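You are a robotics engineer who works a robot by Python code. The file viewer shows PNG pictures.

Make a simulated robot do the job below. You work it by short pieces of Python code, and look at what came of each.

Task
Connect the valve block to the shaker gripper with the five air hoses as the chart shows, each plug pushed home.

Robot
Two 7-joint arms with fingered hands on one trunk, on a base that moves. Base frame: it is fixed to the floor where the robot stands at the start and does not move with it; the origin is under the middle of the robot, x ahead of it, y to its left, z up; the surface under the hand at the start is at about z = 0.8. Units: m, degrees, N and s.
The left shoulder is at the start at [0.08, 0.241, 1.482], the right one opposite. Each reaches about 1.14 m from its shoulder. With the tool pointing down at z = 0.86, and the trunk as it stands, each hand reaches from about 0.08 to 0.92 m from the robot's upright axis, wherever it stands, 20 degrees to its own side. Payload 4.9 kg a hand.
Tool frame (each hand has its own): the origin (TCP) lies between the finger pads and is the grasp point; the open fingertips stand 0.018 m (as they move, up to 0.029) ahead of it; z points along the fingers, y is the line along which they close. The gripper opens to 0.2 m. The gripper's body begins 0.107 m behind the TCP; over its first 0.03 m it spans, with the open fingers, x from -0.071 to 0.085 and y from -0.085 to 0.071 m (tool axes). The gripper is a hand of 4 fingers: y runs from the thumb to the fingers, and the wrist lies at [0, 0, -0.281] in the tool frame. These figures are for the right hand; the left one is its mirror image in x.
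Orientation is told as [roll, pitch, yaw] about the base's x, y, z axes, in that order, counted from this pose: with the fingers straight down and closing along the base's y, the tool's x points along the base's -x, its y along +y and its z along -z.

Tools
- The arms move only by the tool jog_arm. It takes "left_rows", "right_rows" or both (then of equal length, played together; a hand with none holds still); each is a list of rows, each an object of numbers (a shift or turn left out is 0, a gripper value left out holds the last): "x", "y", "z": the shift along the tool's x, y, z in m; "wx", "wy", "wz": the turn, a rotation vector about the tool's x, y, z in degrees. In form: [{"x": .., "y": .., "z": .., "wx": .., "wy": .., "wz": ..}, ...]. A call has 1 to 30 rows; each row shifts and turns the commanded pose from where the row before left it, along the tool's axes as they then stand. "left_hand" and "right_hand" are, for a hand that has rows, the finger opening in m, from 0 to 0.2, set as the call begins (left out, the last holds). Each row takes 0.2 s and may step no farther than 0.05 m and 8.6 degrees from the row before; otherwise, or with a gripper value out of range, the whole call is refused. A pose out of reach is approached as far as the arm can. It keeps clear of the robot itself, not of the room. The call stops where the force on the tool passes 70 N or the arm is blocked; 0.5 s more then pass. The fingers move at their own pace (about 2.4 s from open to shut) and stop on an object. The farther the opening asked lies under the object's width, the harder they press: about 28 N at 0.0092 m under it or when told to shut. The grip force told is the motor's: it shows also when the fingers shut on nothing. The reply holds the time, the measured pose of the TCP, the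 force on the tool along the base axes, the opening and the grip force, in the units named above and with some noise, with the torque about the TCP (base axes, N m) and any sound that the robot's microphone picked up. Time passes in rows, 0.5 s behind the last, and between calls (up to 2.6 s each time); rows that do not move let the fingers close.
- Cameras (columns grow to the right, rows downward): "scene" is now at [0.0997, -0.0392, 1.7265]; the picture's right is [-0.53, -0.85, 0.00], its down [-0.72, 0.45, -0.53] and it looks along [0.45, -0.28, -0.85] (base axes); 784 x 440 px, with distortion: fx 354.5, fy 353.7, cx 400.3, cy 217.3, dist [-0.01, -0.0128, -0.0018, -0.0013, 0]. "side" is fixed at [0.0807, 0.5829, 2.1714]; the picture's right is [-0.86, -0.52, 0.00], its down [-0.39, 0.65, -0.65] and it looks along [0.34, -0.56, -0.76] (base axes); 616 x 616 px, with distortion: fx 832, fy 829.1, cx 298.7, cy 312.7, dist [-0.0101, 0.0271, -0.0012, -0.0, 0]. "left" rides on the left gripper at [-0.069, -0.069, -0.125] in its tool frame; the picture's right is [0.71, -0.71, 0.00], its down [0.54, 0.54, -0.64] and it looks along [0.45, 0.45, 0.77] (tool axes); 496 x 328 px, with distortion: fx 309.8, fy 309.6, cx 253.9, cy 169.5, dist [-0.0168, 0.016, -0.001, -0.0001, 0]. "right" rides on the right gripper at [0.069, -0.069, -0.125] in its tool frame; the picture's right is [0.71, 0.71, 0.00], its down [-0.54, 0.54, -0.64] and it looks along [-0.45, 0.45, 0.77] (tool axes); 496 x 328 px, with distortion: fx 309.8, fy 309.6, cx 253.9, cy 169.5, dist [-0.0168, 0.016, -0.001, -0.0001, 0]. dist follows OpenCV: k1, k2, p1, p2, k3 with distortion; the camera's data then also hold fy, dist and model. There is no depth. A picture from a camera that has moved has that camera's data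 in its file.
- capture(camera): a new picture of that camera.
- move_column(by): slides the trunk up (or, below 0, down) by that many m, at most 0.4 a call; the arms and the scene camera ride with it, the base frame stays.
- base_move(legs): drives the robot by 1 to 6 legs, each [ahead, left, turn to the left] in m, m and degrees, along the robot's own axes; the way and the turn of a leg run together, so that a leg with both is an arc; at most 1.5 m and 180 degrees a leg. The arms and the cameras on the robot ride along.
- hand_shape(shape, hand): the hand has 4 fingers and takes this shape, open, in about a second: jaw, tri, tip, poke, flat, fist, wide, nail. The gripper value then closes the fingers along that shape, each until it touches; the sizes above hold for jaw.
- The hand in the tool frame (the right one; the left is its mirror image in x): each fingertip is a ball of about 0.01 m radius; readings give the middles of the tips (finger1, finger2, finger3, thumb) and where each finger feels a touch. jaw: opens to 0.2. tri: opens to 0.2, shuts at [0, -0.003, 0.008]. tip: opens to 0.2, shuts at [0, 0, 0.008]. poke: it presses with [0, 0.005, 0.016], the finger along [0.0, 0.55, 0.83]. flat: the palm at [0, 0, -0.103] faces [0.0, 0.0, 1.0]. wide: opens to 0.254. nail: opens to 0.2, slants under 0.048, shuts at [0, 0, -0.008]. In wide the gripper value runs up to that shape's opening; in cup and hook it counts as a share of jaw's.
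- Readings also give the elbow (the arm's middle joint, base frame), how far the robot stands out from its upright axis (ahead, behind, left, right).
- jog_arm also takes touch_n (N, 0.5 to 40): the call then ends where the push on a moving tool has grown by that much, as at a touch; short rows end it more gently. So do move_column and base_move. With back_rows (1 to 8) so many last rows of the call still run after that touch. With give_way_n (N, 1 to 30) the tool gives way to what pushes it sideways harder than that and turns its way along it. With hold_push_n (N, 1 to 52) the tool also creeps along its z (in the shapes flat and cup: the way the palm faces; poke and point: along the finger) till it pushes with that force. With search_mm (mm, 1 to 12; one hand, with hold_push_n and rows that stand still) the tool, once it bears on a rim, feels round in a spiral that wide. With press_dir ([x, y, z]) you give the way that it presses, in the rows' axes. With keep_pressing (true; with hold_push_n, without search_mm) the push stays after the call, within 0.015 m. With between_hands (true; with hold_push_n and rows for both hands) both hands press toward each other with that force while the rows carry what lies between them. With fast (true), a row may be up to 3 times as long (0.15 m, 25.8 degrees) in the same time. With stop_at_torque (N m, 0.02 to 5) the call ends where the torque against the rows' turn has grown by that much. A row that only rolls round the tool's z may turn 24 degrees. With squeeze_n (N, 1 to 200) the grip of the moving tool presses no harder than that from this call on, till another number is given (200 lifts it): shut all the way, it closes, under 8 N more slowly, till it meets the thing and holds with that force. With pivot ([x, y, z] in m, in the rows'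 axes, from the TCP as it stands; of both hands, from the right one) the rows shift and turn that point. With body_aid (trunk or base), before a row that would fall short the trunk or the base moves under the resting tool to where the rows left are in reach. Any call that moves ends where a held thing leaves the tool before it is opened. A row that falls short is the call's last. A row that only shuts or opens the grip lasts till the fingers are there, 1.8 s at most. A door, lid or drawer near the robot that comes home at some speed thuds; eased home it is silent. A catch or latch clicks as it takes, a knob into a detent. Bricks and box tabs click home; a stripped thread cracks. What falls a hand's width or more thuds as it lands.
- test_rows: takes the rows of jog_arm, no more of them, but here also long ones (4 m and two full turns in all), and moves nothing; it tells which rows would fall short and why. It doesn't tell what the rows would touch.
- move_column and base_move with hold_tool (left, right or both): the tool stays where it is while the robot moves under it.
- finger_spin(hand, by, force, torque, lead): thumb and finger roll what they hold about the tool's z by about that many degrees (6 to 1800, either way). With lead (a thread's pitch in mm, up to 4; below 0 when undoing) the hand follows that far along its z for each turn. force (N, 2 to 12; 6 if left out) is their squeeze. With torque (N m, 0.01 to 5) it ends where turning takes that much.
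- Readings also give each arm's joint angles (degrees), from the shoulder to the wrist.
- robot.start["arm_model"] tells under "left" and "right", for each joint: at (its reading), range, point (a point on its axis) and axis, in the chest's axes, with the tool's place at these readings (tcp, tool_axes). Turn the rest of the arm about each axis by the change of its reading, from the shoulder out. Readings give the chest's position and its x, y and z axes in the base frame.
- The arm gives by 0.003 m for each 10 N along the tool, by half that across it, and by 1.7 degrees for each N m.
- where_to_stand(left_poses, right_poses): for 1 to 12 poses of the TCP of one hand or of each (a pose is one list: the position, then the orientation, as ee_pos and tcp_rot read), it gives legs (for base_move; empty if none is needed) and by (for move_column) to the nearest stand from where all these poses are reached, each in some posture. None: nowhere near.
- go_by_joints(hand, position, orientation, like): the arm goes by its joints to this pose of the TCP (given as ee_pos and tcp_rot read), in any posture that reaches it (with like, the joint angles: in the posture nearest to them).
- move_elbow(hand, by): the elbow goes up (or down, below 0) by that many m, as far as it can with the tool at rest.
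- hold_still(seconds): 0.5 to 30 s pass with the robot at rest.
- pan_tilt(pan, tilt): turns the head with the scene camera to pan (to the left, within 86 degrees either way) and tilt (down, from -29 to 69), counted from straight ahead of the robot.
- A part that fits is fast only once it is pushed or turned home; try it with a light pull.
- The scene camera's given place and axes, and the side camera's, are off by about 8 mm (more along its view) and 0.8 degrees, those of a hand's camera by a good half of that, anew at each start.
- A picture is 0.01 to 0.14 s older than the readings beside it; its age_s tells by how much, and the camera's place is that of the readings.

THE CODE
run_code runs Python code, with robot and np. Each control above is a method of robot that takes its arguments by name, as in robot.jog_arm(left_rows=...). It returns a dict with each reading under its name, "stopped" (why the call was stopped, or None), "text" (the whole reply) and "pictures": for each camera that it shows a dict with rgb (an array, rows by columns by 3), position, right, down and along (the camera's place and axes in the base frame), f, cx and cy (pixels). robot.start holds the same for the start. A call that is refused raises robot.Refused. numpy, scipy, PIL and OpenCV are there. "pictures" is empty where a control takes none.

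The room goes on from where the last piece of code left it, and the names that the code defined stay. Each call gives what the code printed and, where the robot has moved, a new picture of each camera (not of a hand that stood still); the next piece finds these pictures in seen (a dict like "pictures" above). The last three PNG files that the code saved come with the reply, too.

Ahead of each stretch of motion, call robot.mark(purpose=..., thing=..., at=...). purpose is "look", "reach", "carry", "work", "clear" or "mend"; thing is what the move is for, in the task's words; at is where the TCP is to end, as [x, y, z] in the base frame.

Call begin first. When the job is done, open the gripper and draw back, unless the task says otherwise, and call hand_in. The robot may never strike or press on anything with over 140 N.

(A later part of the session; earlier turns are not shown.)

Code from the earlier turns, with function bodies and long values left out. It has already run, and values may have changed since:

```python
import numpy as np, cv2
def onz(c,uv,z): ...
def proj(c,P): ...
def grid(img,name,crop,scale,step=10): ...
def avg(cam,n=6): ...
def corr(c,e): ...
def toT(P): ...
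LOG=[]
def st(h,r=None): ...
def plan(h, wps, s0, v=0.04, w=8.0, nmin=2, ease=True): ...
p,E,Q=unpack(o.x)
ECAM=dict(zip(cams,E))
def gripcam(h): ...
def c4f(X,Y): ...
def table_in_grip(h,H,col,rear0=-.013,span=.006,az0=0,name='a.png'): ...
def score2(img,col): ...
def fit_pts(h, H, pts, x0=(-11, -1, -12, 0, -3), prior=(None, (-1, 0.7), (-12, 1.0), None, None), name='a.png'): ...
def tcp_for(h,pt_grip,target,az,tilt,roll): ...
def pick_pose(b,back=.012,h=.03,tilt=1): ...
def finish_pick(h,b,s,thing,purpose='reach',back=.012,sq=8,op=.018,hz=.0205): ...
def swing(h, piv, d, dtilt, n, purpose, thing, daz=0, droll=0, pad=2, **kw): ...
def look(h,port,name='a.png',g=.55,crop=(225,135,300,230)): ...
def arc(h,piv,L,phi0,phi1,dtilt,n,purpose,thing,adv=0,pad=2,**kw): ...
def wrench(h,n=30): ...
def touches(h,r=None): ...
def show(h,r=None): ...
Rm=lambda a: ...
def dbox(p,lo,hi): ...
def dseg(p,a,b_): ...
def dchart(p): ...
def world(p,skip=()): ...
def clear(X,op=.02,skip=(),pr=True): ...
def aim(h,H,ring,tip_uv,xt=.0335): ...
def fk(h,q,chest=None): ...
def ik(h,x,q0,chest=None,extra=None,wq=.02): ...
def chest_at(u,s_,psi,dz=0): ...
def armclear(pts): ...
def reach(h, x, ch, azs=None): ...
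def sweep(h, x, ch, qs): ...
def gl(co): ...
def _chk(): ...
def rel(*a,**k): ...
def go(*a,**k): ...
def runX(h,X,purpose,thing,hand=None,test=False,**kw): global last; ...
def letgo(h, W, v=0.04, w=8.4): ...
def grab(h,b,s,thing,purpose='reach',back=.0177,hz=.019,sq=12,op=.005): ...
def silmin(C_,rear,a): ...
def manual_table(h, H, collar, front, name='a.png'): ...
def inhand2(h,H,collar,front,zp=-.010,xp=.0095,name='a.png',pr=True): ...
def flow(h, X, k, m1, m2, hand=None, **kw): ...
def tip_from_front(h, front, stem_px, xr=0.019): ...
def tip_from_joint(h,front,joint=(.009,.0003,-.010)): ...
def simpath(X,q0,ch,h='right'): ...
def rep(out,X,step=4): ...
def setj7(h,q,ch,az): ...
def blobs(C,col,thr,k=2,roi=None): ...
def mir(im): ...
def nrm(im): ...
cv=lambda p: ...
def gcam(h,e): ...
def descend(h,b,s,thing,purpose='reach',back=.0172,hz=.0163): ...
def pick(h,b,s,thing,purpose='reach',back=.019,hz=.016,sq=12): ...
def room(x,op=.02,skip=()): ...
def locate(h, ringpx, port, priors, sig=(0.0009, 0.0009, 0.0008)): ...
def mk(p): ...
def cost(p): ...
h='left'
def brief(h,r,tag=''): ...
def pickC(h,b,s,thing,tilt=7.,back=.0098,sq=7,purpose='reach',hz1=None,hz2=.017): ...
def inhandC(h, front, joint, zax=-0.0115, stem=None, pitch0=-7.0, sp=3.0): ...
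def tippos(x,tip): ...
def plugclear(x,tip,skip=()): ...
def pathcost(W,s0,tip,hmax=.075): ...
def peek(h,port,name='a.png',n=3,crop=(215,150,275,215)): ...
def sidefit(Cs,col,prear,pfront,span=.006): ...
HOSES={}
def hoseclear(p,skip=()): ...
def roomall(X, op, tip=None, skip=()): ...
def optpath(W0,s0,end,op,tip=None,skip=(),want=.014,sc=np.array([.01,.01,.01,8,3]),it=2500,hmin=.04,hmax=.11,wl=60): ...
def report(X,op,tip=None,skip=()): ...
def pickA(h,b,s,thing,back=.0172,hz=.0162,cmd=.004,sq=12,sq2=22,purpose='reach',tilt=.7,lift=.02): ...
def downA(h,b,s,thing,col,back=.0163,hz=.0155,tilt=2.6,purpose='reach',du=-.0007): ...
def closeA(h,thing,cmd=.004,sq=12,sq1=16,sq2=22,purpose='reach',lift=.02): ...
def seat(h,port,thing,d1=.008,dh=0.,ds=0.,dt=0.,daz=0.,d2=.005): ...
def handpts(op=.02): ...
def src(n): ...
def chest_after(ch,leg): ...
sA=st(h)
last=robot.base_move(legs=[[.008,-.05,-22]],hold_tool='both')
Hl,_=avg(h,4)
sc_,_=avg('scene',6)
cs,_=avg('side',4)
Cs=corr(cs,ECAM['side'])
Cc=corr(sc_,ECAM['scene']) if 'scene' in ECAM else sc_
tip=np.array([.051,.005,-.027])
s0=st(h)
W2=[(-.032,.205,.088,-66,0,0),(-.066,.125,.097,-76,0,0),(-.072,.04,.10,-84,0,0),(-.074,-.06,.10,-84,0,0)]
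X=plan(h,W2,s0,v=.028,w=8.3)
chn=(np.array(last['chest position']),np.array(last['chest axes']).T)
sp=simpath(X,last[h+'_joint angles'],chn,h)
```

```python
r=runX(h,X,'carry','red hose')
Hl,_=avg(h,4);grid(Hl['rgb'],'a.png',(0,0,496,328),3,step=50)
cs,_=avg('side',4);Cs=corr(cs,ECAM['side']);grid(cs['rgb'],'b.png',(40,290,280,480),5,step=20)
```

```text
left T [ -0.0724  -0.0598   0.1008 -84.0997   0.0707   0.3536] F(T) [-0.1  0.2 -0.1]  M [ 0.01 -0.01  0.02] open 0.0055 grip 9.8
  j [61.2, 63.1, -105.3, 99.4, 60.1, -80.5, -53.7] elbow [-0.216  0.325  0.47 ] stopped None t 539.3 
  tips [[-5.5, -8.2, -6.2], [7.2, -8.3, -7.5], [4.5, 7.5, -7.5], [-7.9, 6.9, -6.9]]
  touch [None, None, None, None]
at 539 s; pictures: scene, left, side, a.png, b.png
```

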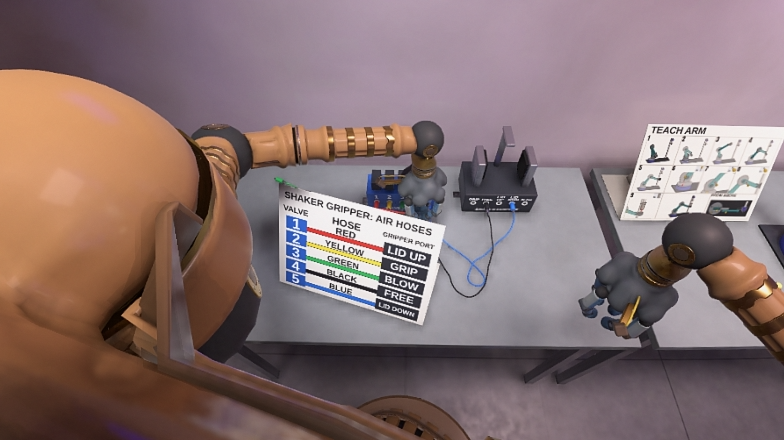

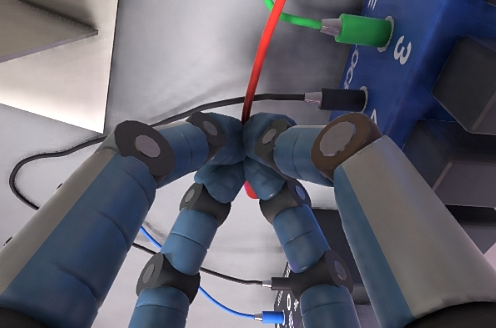

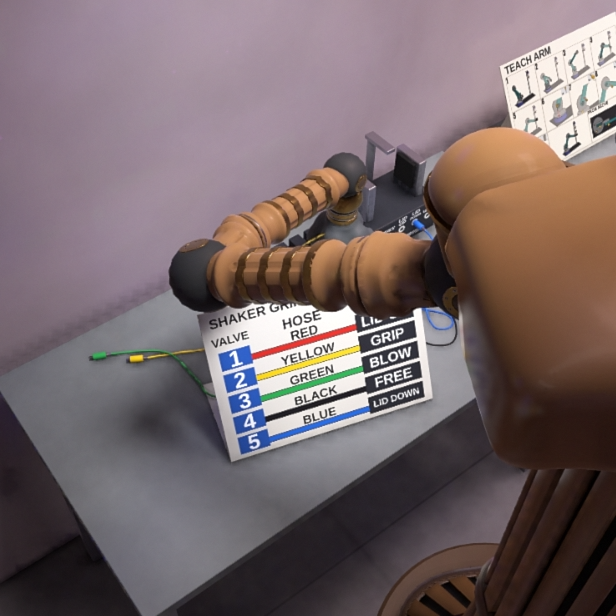

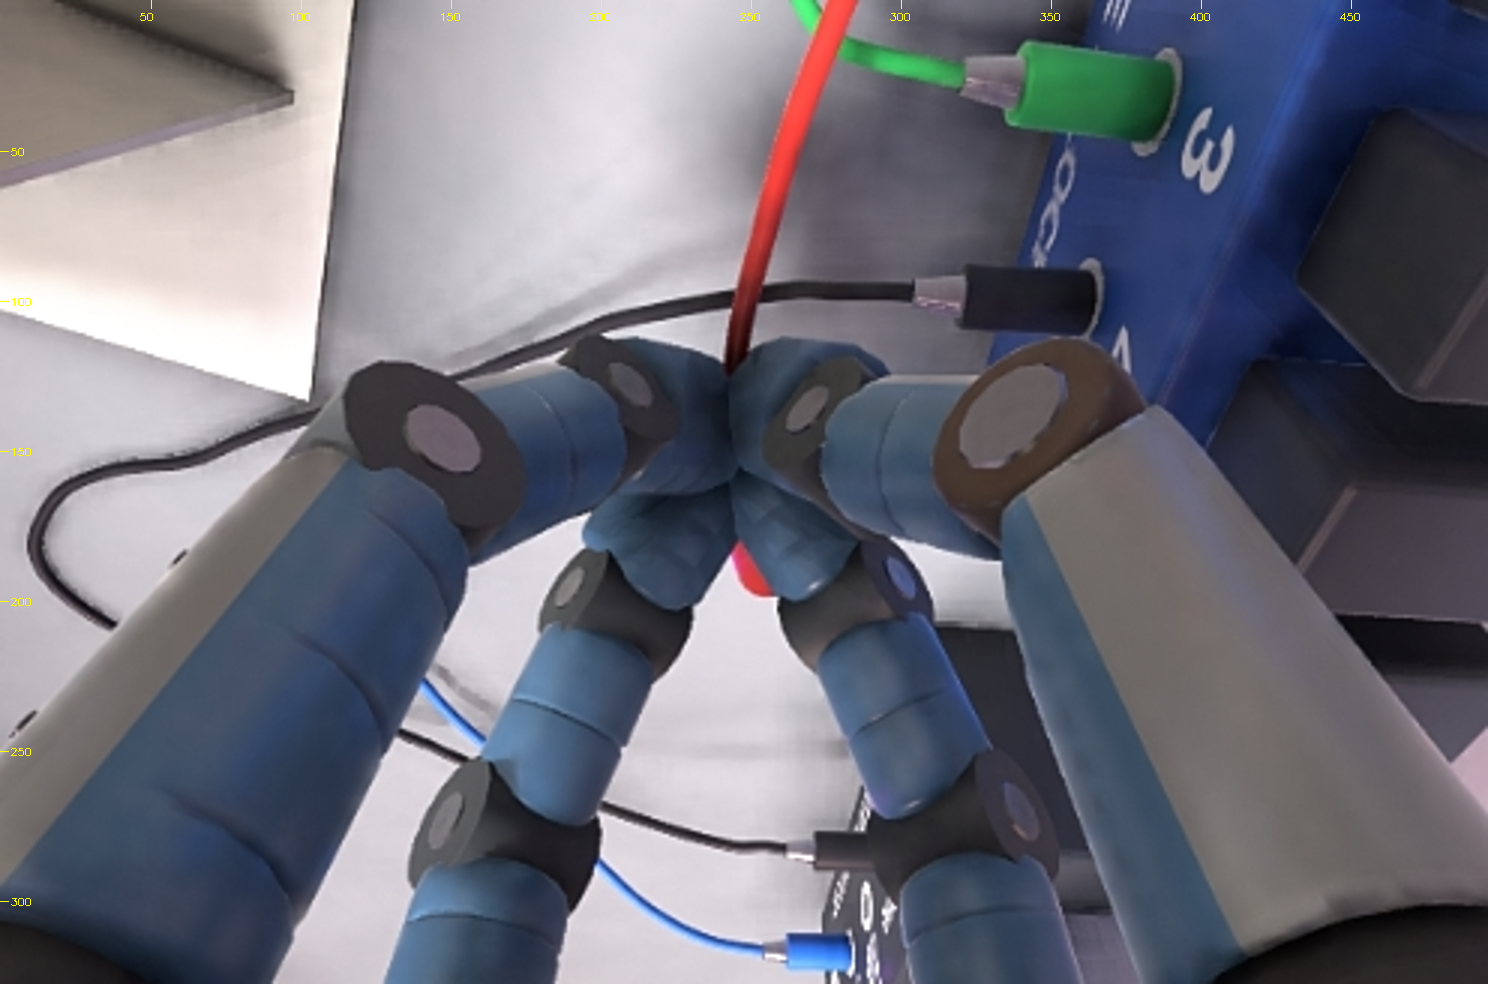

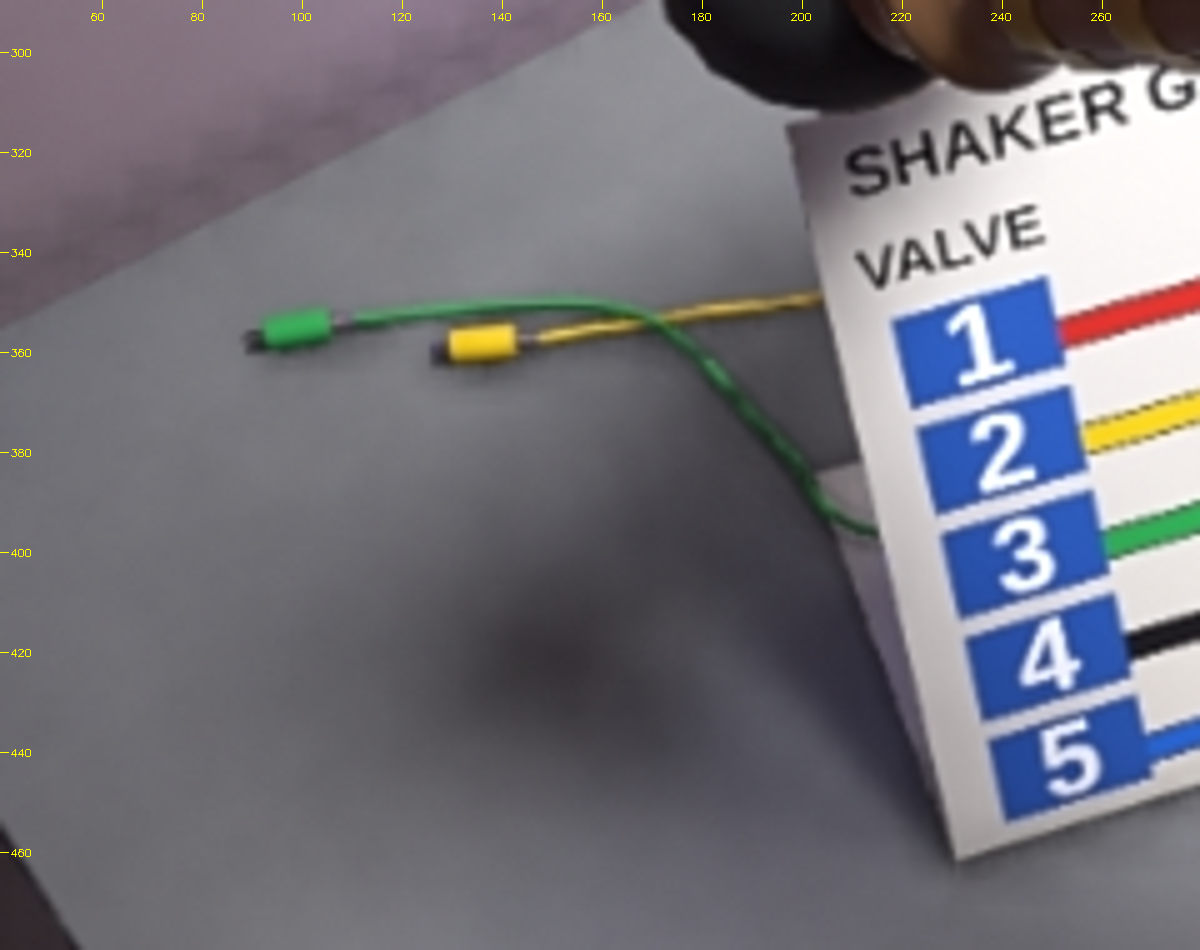

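```python
sc_,_=avg('scene',8);grid(sc_['rgb'],'a.png',(340,160,460,240),10,step=10)
Cc=corr(sc_,ECAM['scene']);grid(sc_['rgb'],'b.png',(250,150,370,230),10,step=10)
for p in [(148,357),(175,353),(204,349),(143,358),(130,358),(106,355),(93,356),(160,350),(180,362),(205,392)]: print(p,toT(onz(Cs,p,.8+.006)).round(3))
```

```text
(148, 357) [0.054 0.338 0.006]
(175, 353) [0.03  0.288 0.006]
(204, 349) [0.003 0.233 0.006]
(143, 358) [0.058 0.348 0.006]
(130, 358) [0.075 0.369 0.006]
(106, 355) [0.111 0.405 0.006]
(93, 356) [0.125 0.428 0.006]
(160, 350) [0.056 0.308 0.006]
(180, 362) [0.004 0.292 0.006]
(205, 392) [-0.091  0.291  0.006]
at 539 s; pictures: a.png, b.png
```

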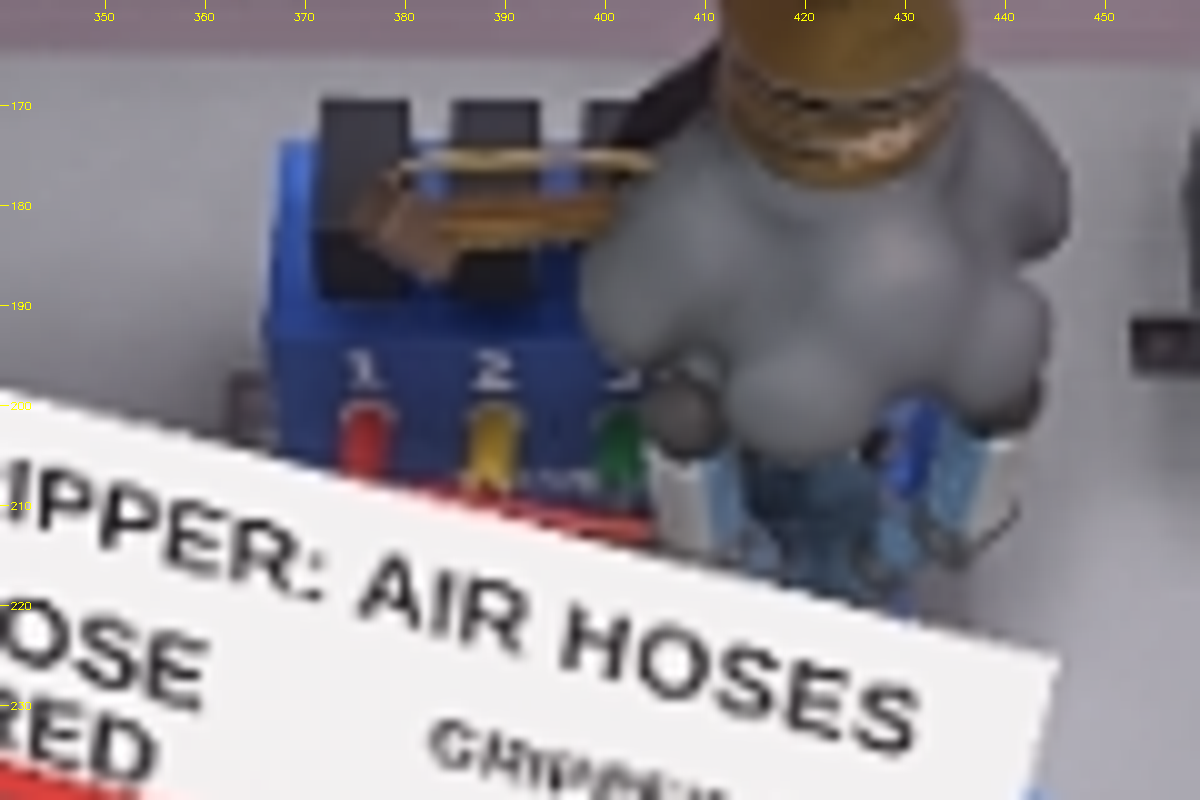

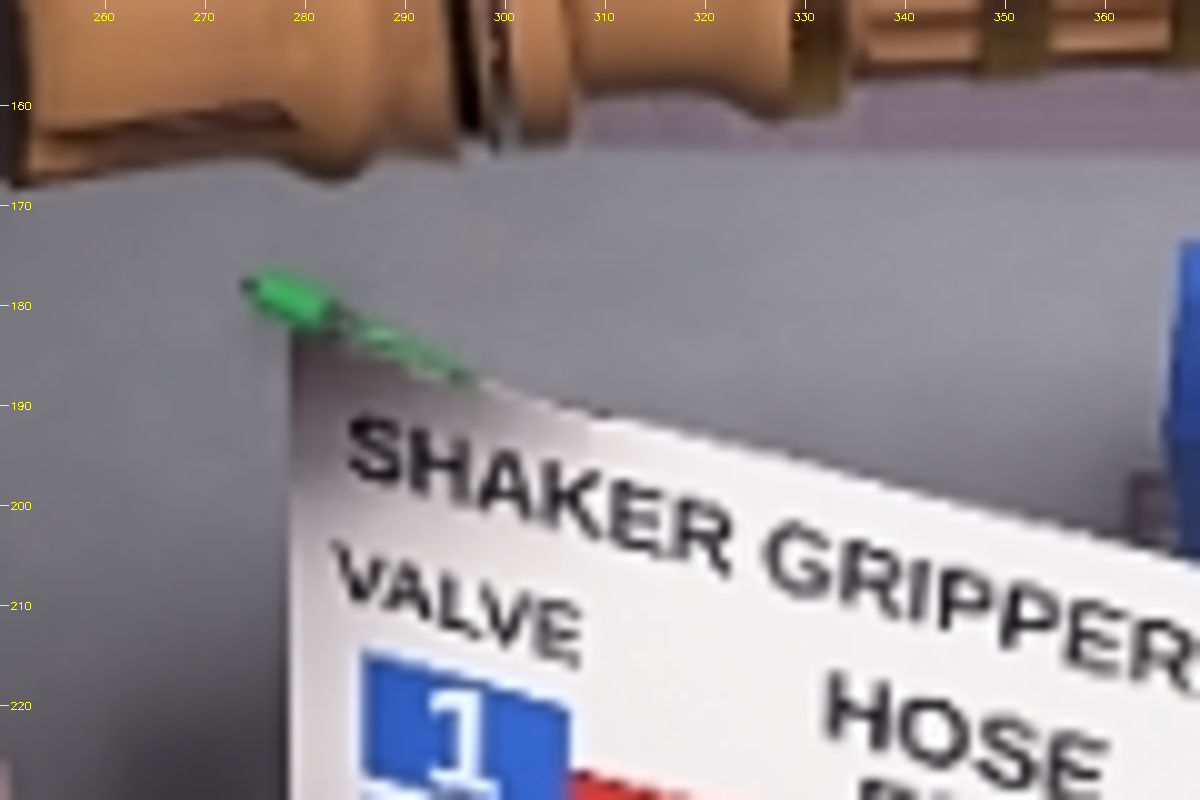

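```python
s0=st(h)
X=plan(h,[(-.082,-.12,.135,-82,0,0),(-.092,-.19,.155,-68,0,0)],s0,v=.025,w=8.3);report(X,.008,tip)
r=runX(h,X,'carry','red hose')
Hl,_=avg(h,4);grid(Hl['rgb'],'a.png',(0,0,496,328),3,step=50)
cs,_=avg('side',4);Cs=corr(cs,ECAM['side']);grid(cs['rgb'],'b.png',(60,250,330,440),4,step=20)
sc_,_=avg('scene',6);grid(sc_['rgb'],'c.png',(260,150,480,260),6,step=20)
```

```text
hard [36, 44, 56, 60, 62, 61, 61, 62]
soft [26, 40, 60, 80, 94, 87, 84, 83]
plug [56, 59, 65, 72, 70, 72, 73, 73]
left T [ -0.0943  -0.189    0.1551 -67.7     -0.0707  -0.2121] F(T) [-0.   0.9  0.2]  M [ 0.02  0.01 -0.01] open 0.0041 grip 10.0
  j [44.8, 62.6, -95.0, 95.1, 62.2, -87.9, -29.8] elbow [-0.183  0.217  0.47 ] stopped None t 541.2 
  tips [[-5.2, -8.3, -6.9], [7.2, -8.3, -7.5], [4.5, 7.5, -7.5], [-7.9, 6.9, -6.9]]
  touch [None, None, None, None]
at 542 s; pictures: scene, left, side, a.png, b.png, c.png
```

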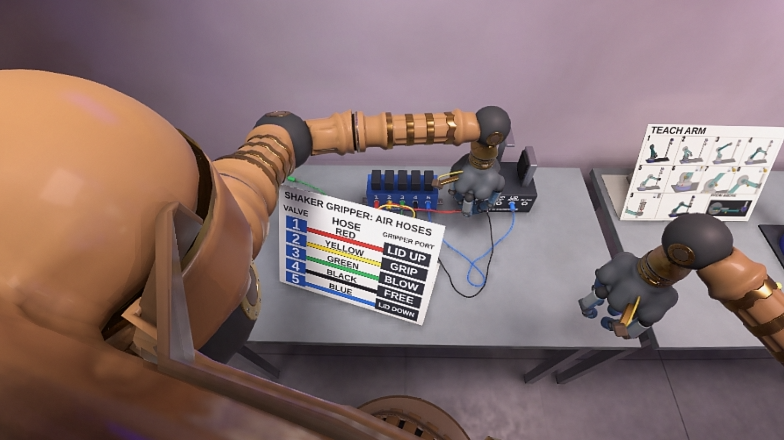

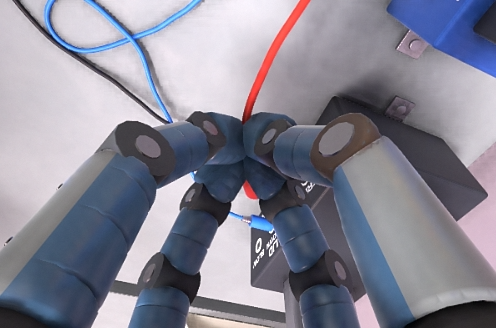

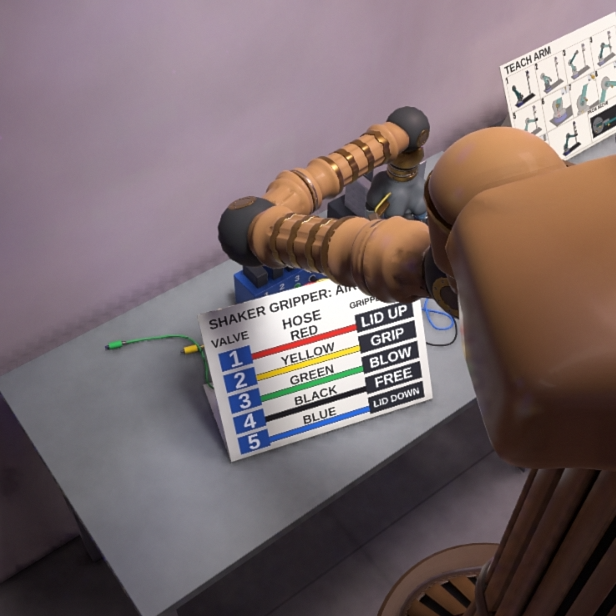

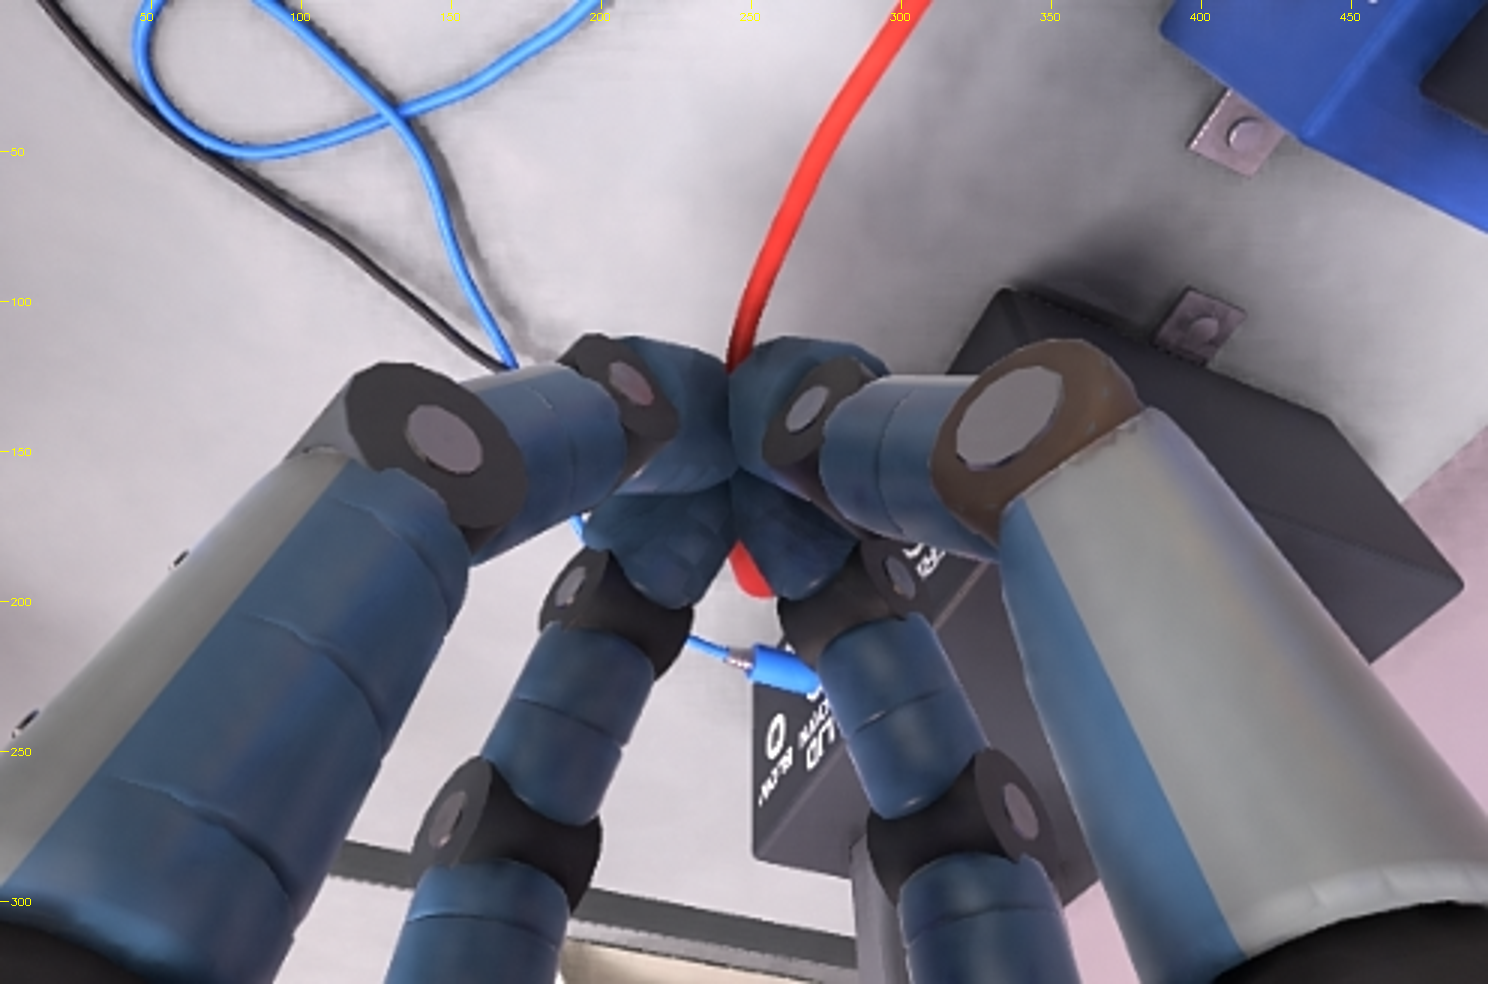

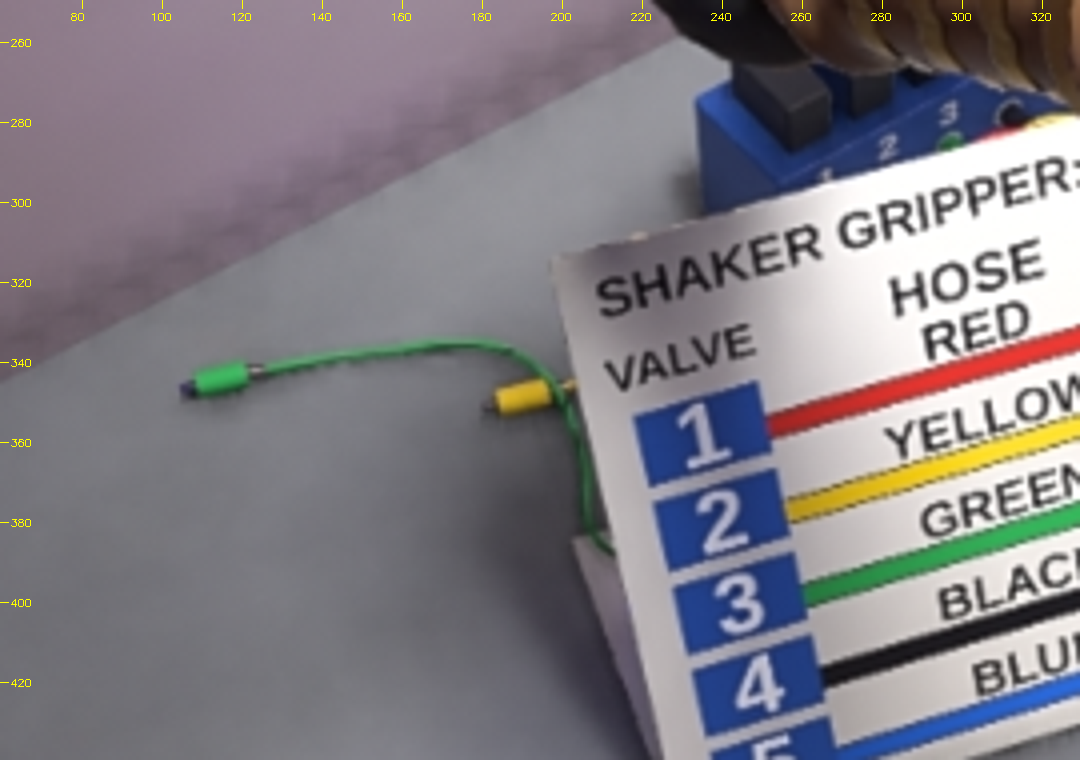

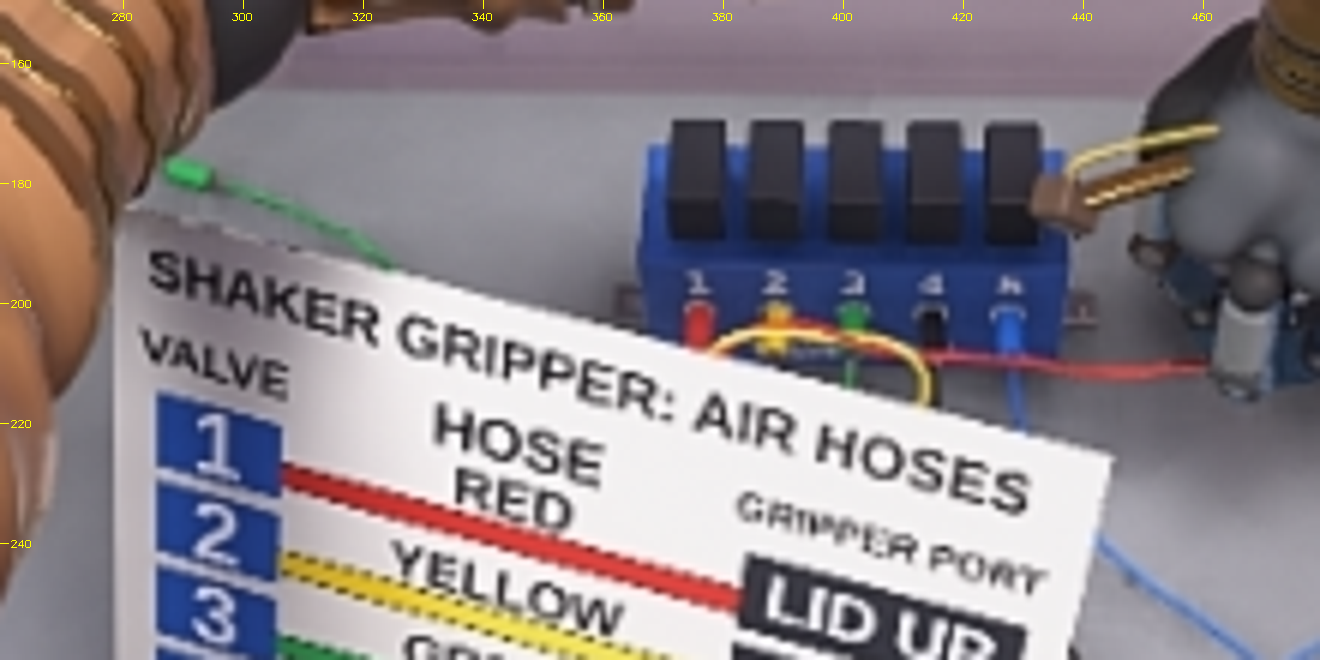

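```python
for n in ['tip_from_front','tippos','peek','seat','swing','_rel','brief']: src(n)
grid(Hl['rgb'],'a.png',(225,165,280,215),16,step=5)
```

```text
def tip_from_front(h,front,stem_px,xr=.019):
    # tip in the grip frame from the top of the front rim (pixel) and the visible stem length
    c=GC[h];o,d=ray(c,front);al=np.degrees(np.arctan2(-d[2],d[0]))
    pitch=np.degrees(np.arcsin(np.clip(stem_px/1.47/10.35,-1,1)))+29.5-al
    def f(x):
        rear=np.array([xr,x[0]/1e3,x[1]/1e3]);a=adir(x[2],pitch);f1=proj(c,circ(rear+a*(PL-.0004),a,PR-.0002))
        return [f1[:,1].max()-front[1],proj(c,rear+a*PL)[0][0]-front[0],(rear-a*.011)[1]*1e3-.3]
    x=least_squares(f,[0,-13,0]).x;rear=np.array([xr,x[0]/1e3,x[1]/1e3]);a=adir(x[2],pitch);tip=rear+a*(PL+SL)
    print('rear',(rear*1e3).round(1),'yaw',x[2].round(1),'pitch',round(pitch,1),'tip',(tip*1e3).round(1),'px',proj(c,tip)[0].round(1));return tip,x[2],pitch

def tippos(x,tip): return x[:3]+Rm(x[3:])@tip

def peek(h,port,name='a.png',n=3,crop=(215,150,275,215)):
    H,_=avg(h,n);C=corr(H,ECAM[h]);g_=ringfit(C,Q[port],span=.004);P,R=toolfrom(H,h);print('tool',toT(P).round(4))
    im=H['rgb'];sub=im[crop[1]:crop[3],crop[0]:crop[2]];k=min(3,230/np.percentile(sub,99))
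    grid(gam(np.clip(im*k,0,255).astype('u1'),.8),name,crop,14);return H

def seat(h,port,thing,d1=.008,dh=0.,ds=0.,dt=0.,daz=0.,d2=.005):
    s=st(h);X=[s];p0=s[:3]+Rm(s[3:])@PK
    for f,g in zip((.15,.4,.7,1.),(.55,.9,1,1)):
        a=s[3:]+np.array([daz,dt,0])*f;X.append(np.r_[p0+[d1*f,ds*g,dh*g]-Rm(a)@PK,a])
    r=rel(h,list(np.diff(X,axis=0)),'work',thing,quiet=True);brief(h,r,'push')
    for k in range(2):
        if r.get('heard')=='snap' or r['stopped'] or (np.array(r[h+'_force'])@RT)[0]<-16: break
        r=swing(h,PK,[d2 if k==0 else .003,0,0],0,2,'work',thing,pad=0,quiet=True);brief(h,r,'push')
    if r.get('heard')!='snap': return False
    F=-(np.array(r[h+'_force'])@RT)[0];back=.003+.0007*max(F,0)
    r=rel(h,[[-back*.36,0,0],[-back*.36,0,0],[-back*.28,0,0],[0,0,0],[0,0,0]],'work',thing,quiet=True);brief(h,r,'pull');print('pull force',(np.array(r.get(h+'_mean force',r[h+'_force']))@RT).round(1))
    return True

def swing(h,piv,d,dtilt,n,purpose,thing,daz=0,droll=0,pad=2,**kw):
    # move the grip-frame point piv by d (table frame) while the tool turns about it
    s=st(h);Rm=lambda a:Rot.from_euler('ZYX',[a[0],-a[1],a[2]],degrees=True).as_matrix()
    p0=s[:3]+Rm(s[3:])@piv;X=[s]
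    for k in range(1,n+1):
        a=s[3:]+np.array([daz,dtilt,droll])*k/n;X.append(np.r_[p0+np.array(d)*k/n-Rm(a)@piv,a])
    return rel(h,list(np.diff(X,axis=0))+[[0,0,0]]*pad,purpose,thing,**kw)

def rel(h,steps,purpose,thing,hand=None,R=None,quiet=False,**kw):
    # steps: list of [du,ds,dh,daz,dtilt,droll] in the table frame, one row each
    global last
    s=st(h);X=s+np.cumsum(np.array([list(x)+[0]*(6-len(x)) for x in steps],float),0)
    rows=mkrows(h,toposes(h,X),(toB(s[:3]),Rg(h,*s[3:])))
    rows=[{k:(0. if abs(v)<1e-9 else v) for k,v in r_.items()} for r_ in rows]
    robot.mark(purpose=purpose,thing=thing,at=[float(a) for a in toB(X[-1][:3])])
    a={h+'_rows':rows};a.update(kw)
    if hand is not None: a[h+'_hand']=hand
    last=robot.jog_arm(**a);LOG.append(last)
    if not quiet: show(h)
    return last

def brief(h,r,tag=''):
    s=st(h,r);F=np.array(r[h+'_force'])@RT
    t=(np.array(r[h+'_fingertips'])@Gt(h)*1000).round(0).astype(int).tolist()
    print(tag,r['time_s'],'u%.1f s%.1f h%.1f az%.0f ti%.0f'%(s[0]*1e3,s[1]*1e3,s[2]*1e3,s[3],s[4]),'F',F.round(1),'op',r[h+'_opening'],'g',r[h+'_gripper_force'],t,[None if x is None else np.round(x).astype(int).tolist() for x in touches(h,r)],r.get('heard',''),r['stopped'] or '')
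at 542 s; pictures: a.png
```

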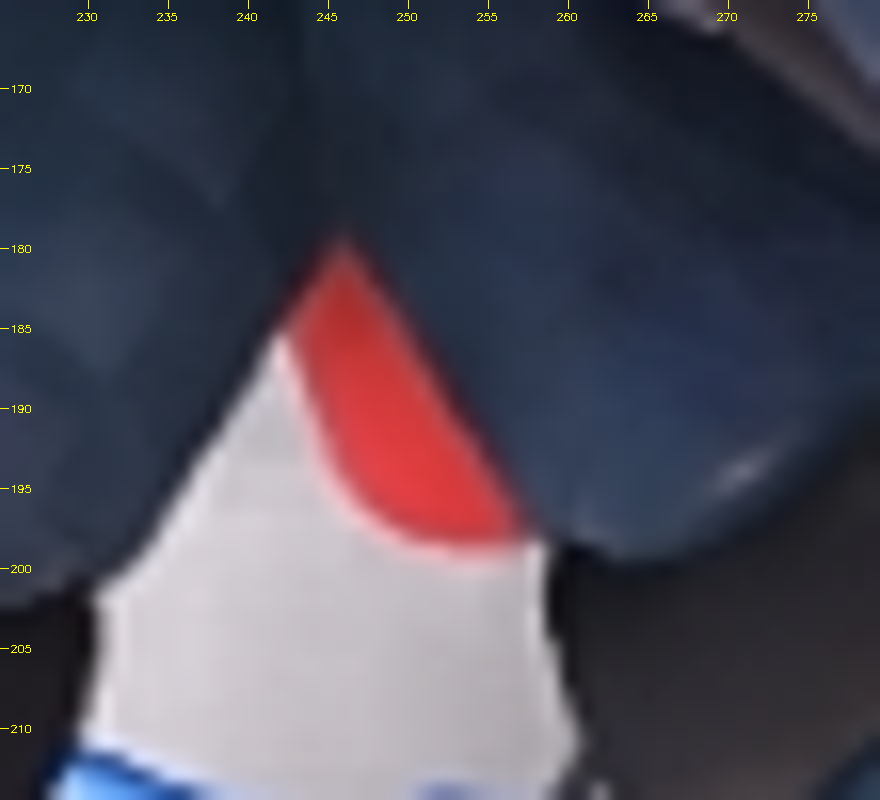

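```python
tip=np.array([.051,.006,-.026]);q=toT(Q['g3']);print(q)
pre=tcp_for(h,tip,q+[-.018,0,.004],-3,5,0);print(np.round(pre,4))
s0=st(h)
X=plan(h,[(-.100,-.225,.118,-52,0,0),(-.098,-.285,.092,-22,2,0),pre],s0,v=.02,w=7);report(X,.008,tip);print(len(X))
chn=(np.array(last['chest position']),np.array(last['chest axes']).T);sp=simpath(X,last[h+'_joint angles'],chn,h);print(sp[-1][0].round(),sp[-1][3].round(3),[int(x[4]*1e3) for x in sp])
```

```text
[-0.0018 -0.3057  0.051 ]
[-0.0731 -0.3089  0.0764 -3.      5.      0.    ]
hard [59, 52, 46, 49, 56, 54, 52, 51, 46, 40, 34, 32]
soft [77, 64, 48, 35, 28, 24, 24, 22, 21, 23, 25, 23]
plug [72, 67, 62, 57, 53, 49, 46, 43, 36, 26, 19, 15]
12
[ 25.  53. -83.  72.  48. -84.  30.] [-0.22   0.084  0.418] [131, 122, 111, 103, 97, 92, 88, 83, 79, 77, 77, 76]
at 542 s; pictures: none, as the robot has not moved
```

```python
r=runX(h,X,'carry','red hose')
Hl=peek(h,'g3',crop=(215,170,285,240))
cs,_=avg('side',4);Cs=corr(cs,ECAM['side']);grid(cs['rgb'],'b.png',(60,190,460,440),3,step=20)
sc_,_=avg('scene',6);grid(sc_['rgb'],'c.png',(280,150,540,260),6,step=20)
```

```text
left T [-0.0714 -0.31    0.0752 -3.3196  5.0893  0.1469] F(T) [-0.8  0.   0.2]  M [ 0.    0.02 -0.04] open 0.0031 grip 9.9
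  j [25.3, 53.0, -82.5, 72.7, 47.4, -84.0, 29.6] elbow [-0.222  0.086  0.416] stopped None t 544.4 
  tips [[-6.4, -6.9, -7.5], [7.2, -8.3, -7.5], [4.5, 7.5, -7.5], [-7.9, 6.9, -6.9]]
  touch [None, None, None, None]
ring [-0.0018 -0.3055  0.0497] r 8.85 px [260.1 205.7] score 0.17
tool [-0.0736 -0.3111  0.0757]
at 545 s; pictures: scene, left, side, a.png, b.png, c.png
```

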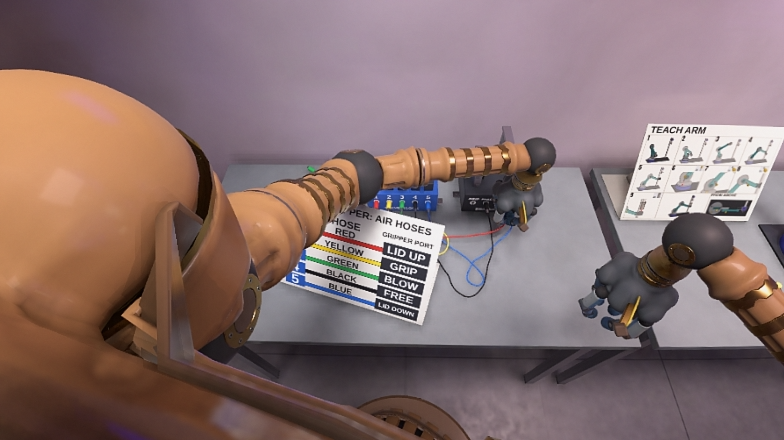

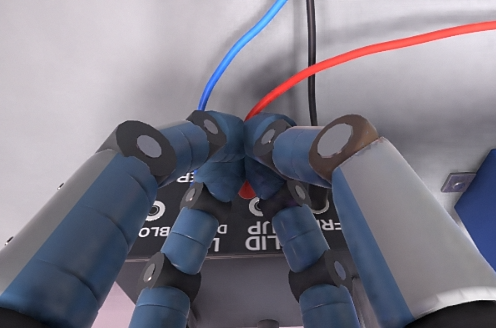

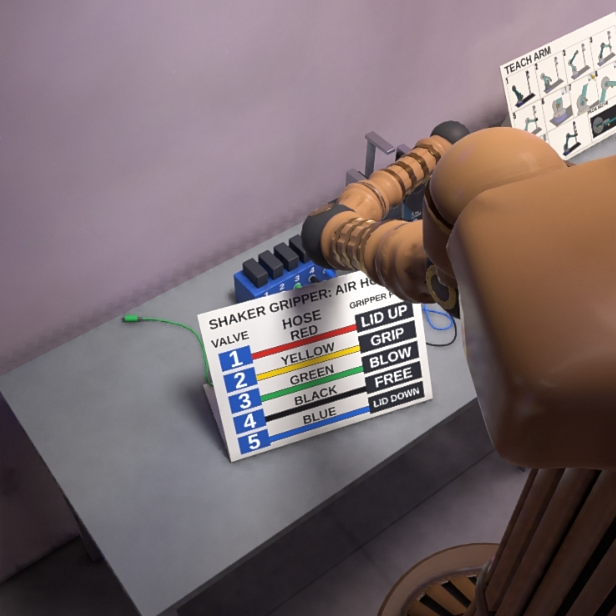

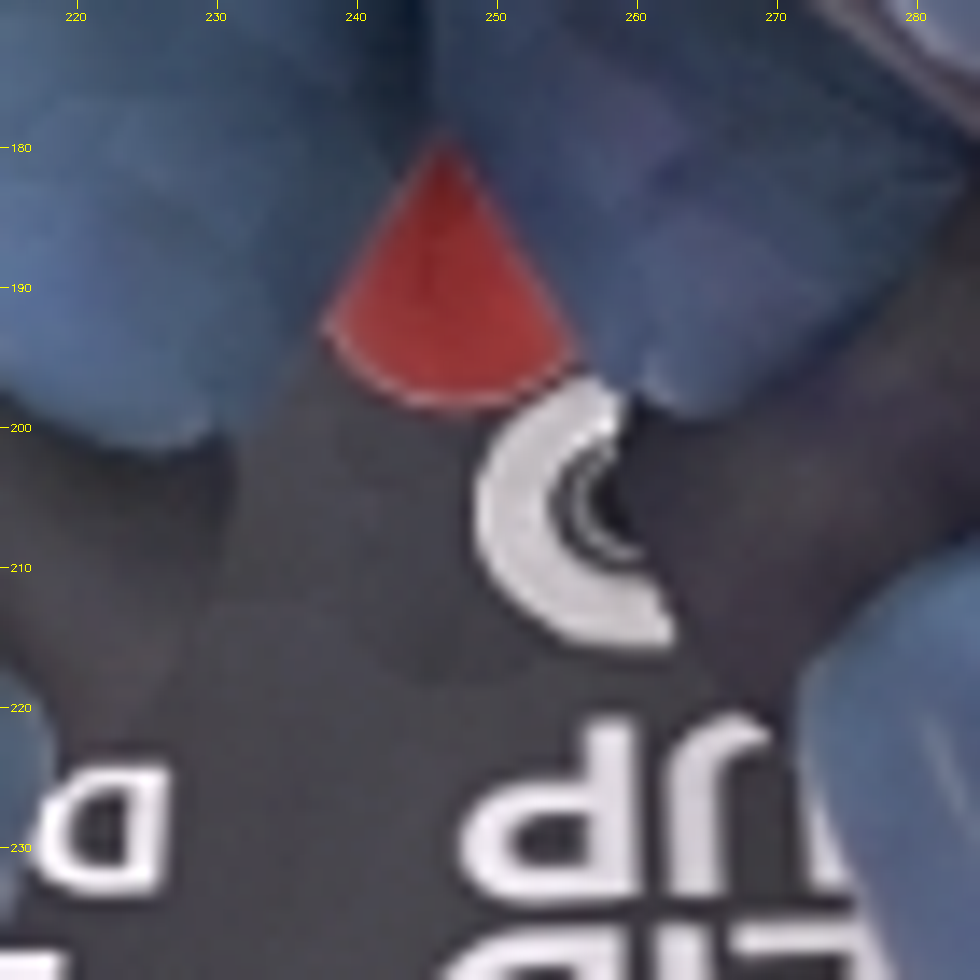

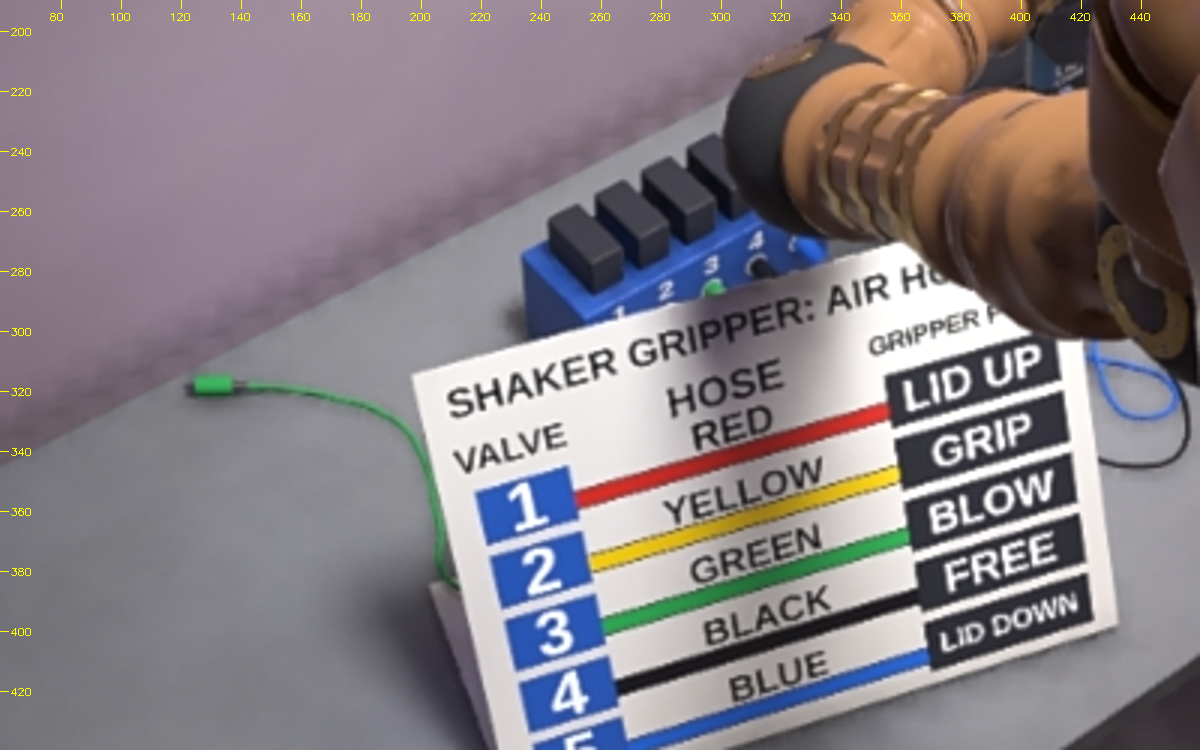

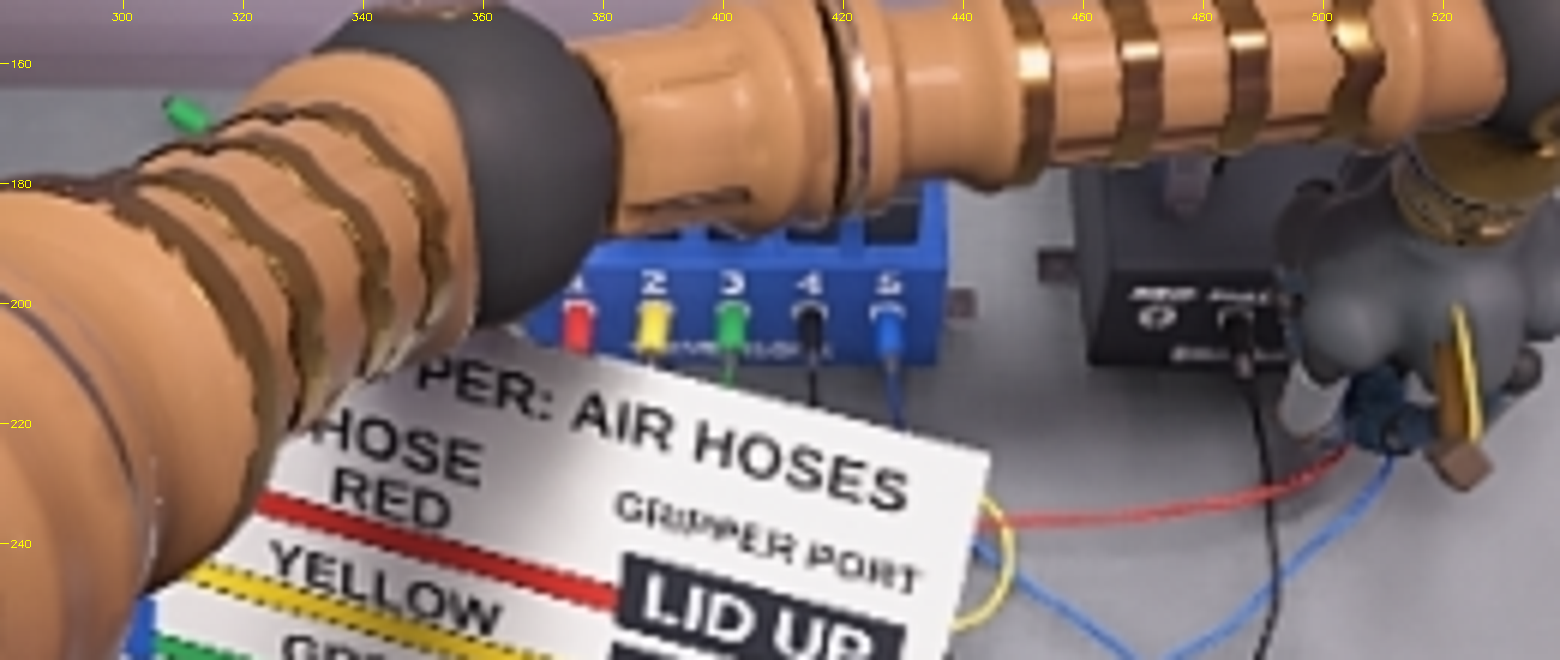

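```python
tip=np.array([.051,.001,-.0265]);s=st(h);tool=np.r_[-.0728,-.3106,.0756,s[3:]]
cur=tippos(tool,tip);d=q+[-.008,0,.0015]-cur;print(cur.round(4),d.round(4))
r=swing(h,tip,d,5.5,3,'work','red hose',daz=5.3,pad=0,quiet=True);brief(h,r,'pre')
Hl=peek(h,'g3',crop=(215,170,275,235))
```

```text
[-0.0197 -0.3126  0.0537] [ 0.0099  0.0069 -0.0013]
pre 546.5 u-63.9 s-309.9 h68.5 az2 ti11 F [-0.5  0.4 -0.3] op 0.0031 g 9.7 [[-6, -7, -8], [7, -8, -8], [5, 7, -8], [-8, 7, -7]] [None, None, None, None]  
ring [-0.0018 -0.305   0.0501] r 8.35 px [247.6 198.3] score 0.179
tool [-0.0647 -0.3079  0.0687]
at 546 s; pictures: scene, left, side, a.png
```

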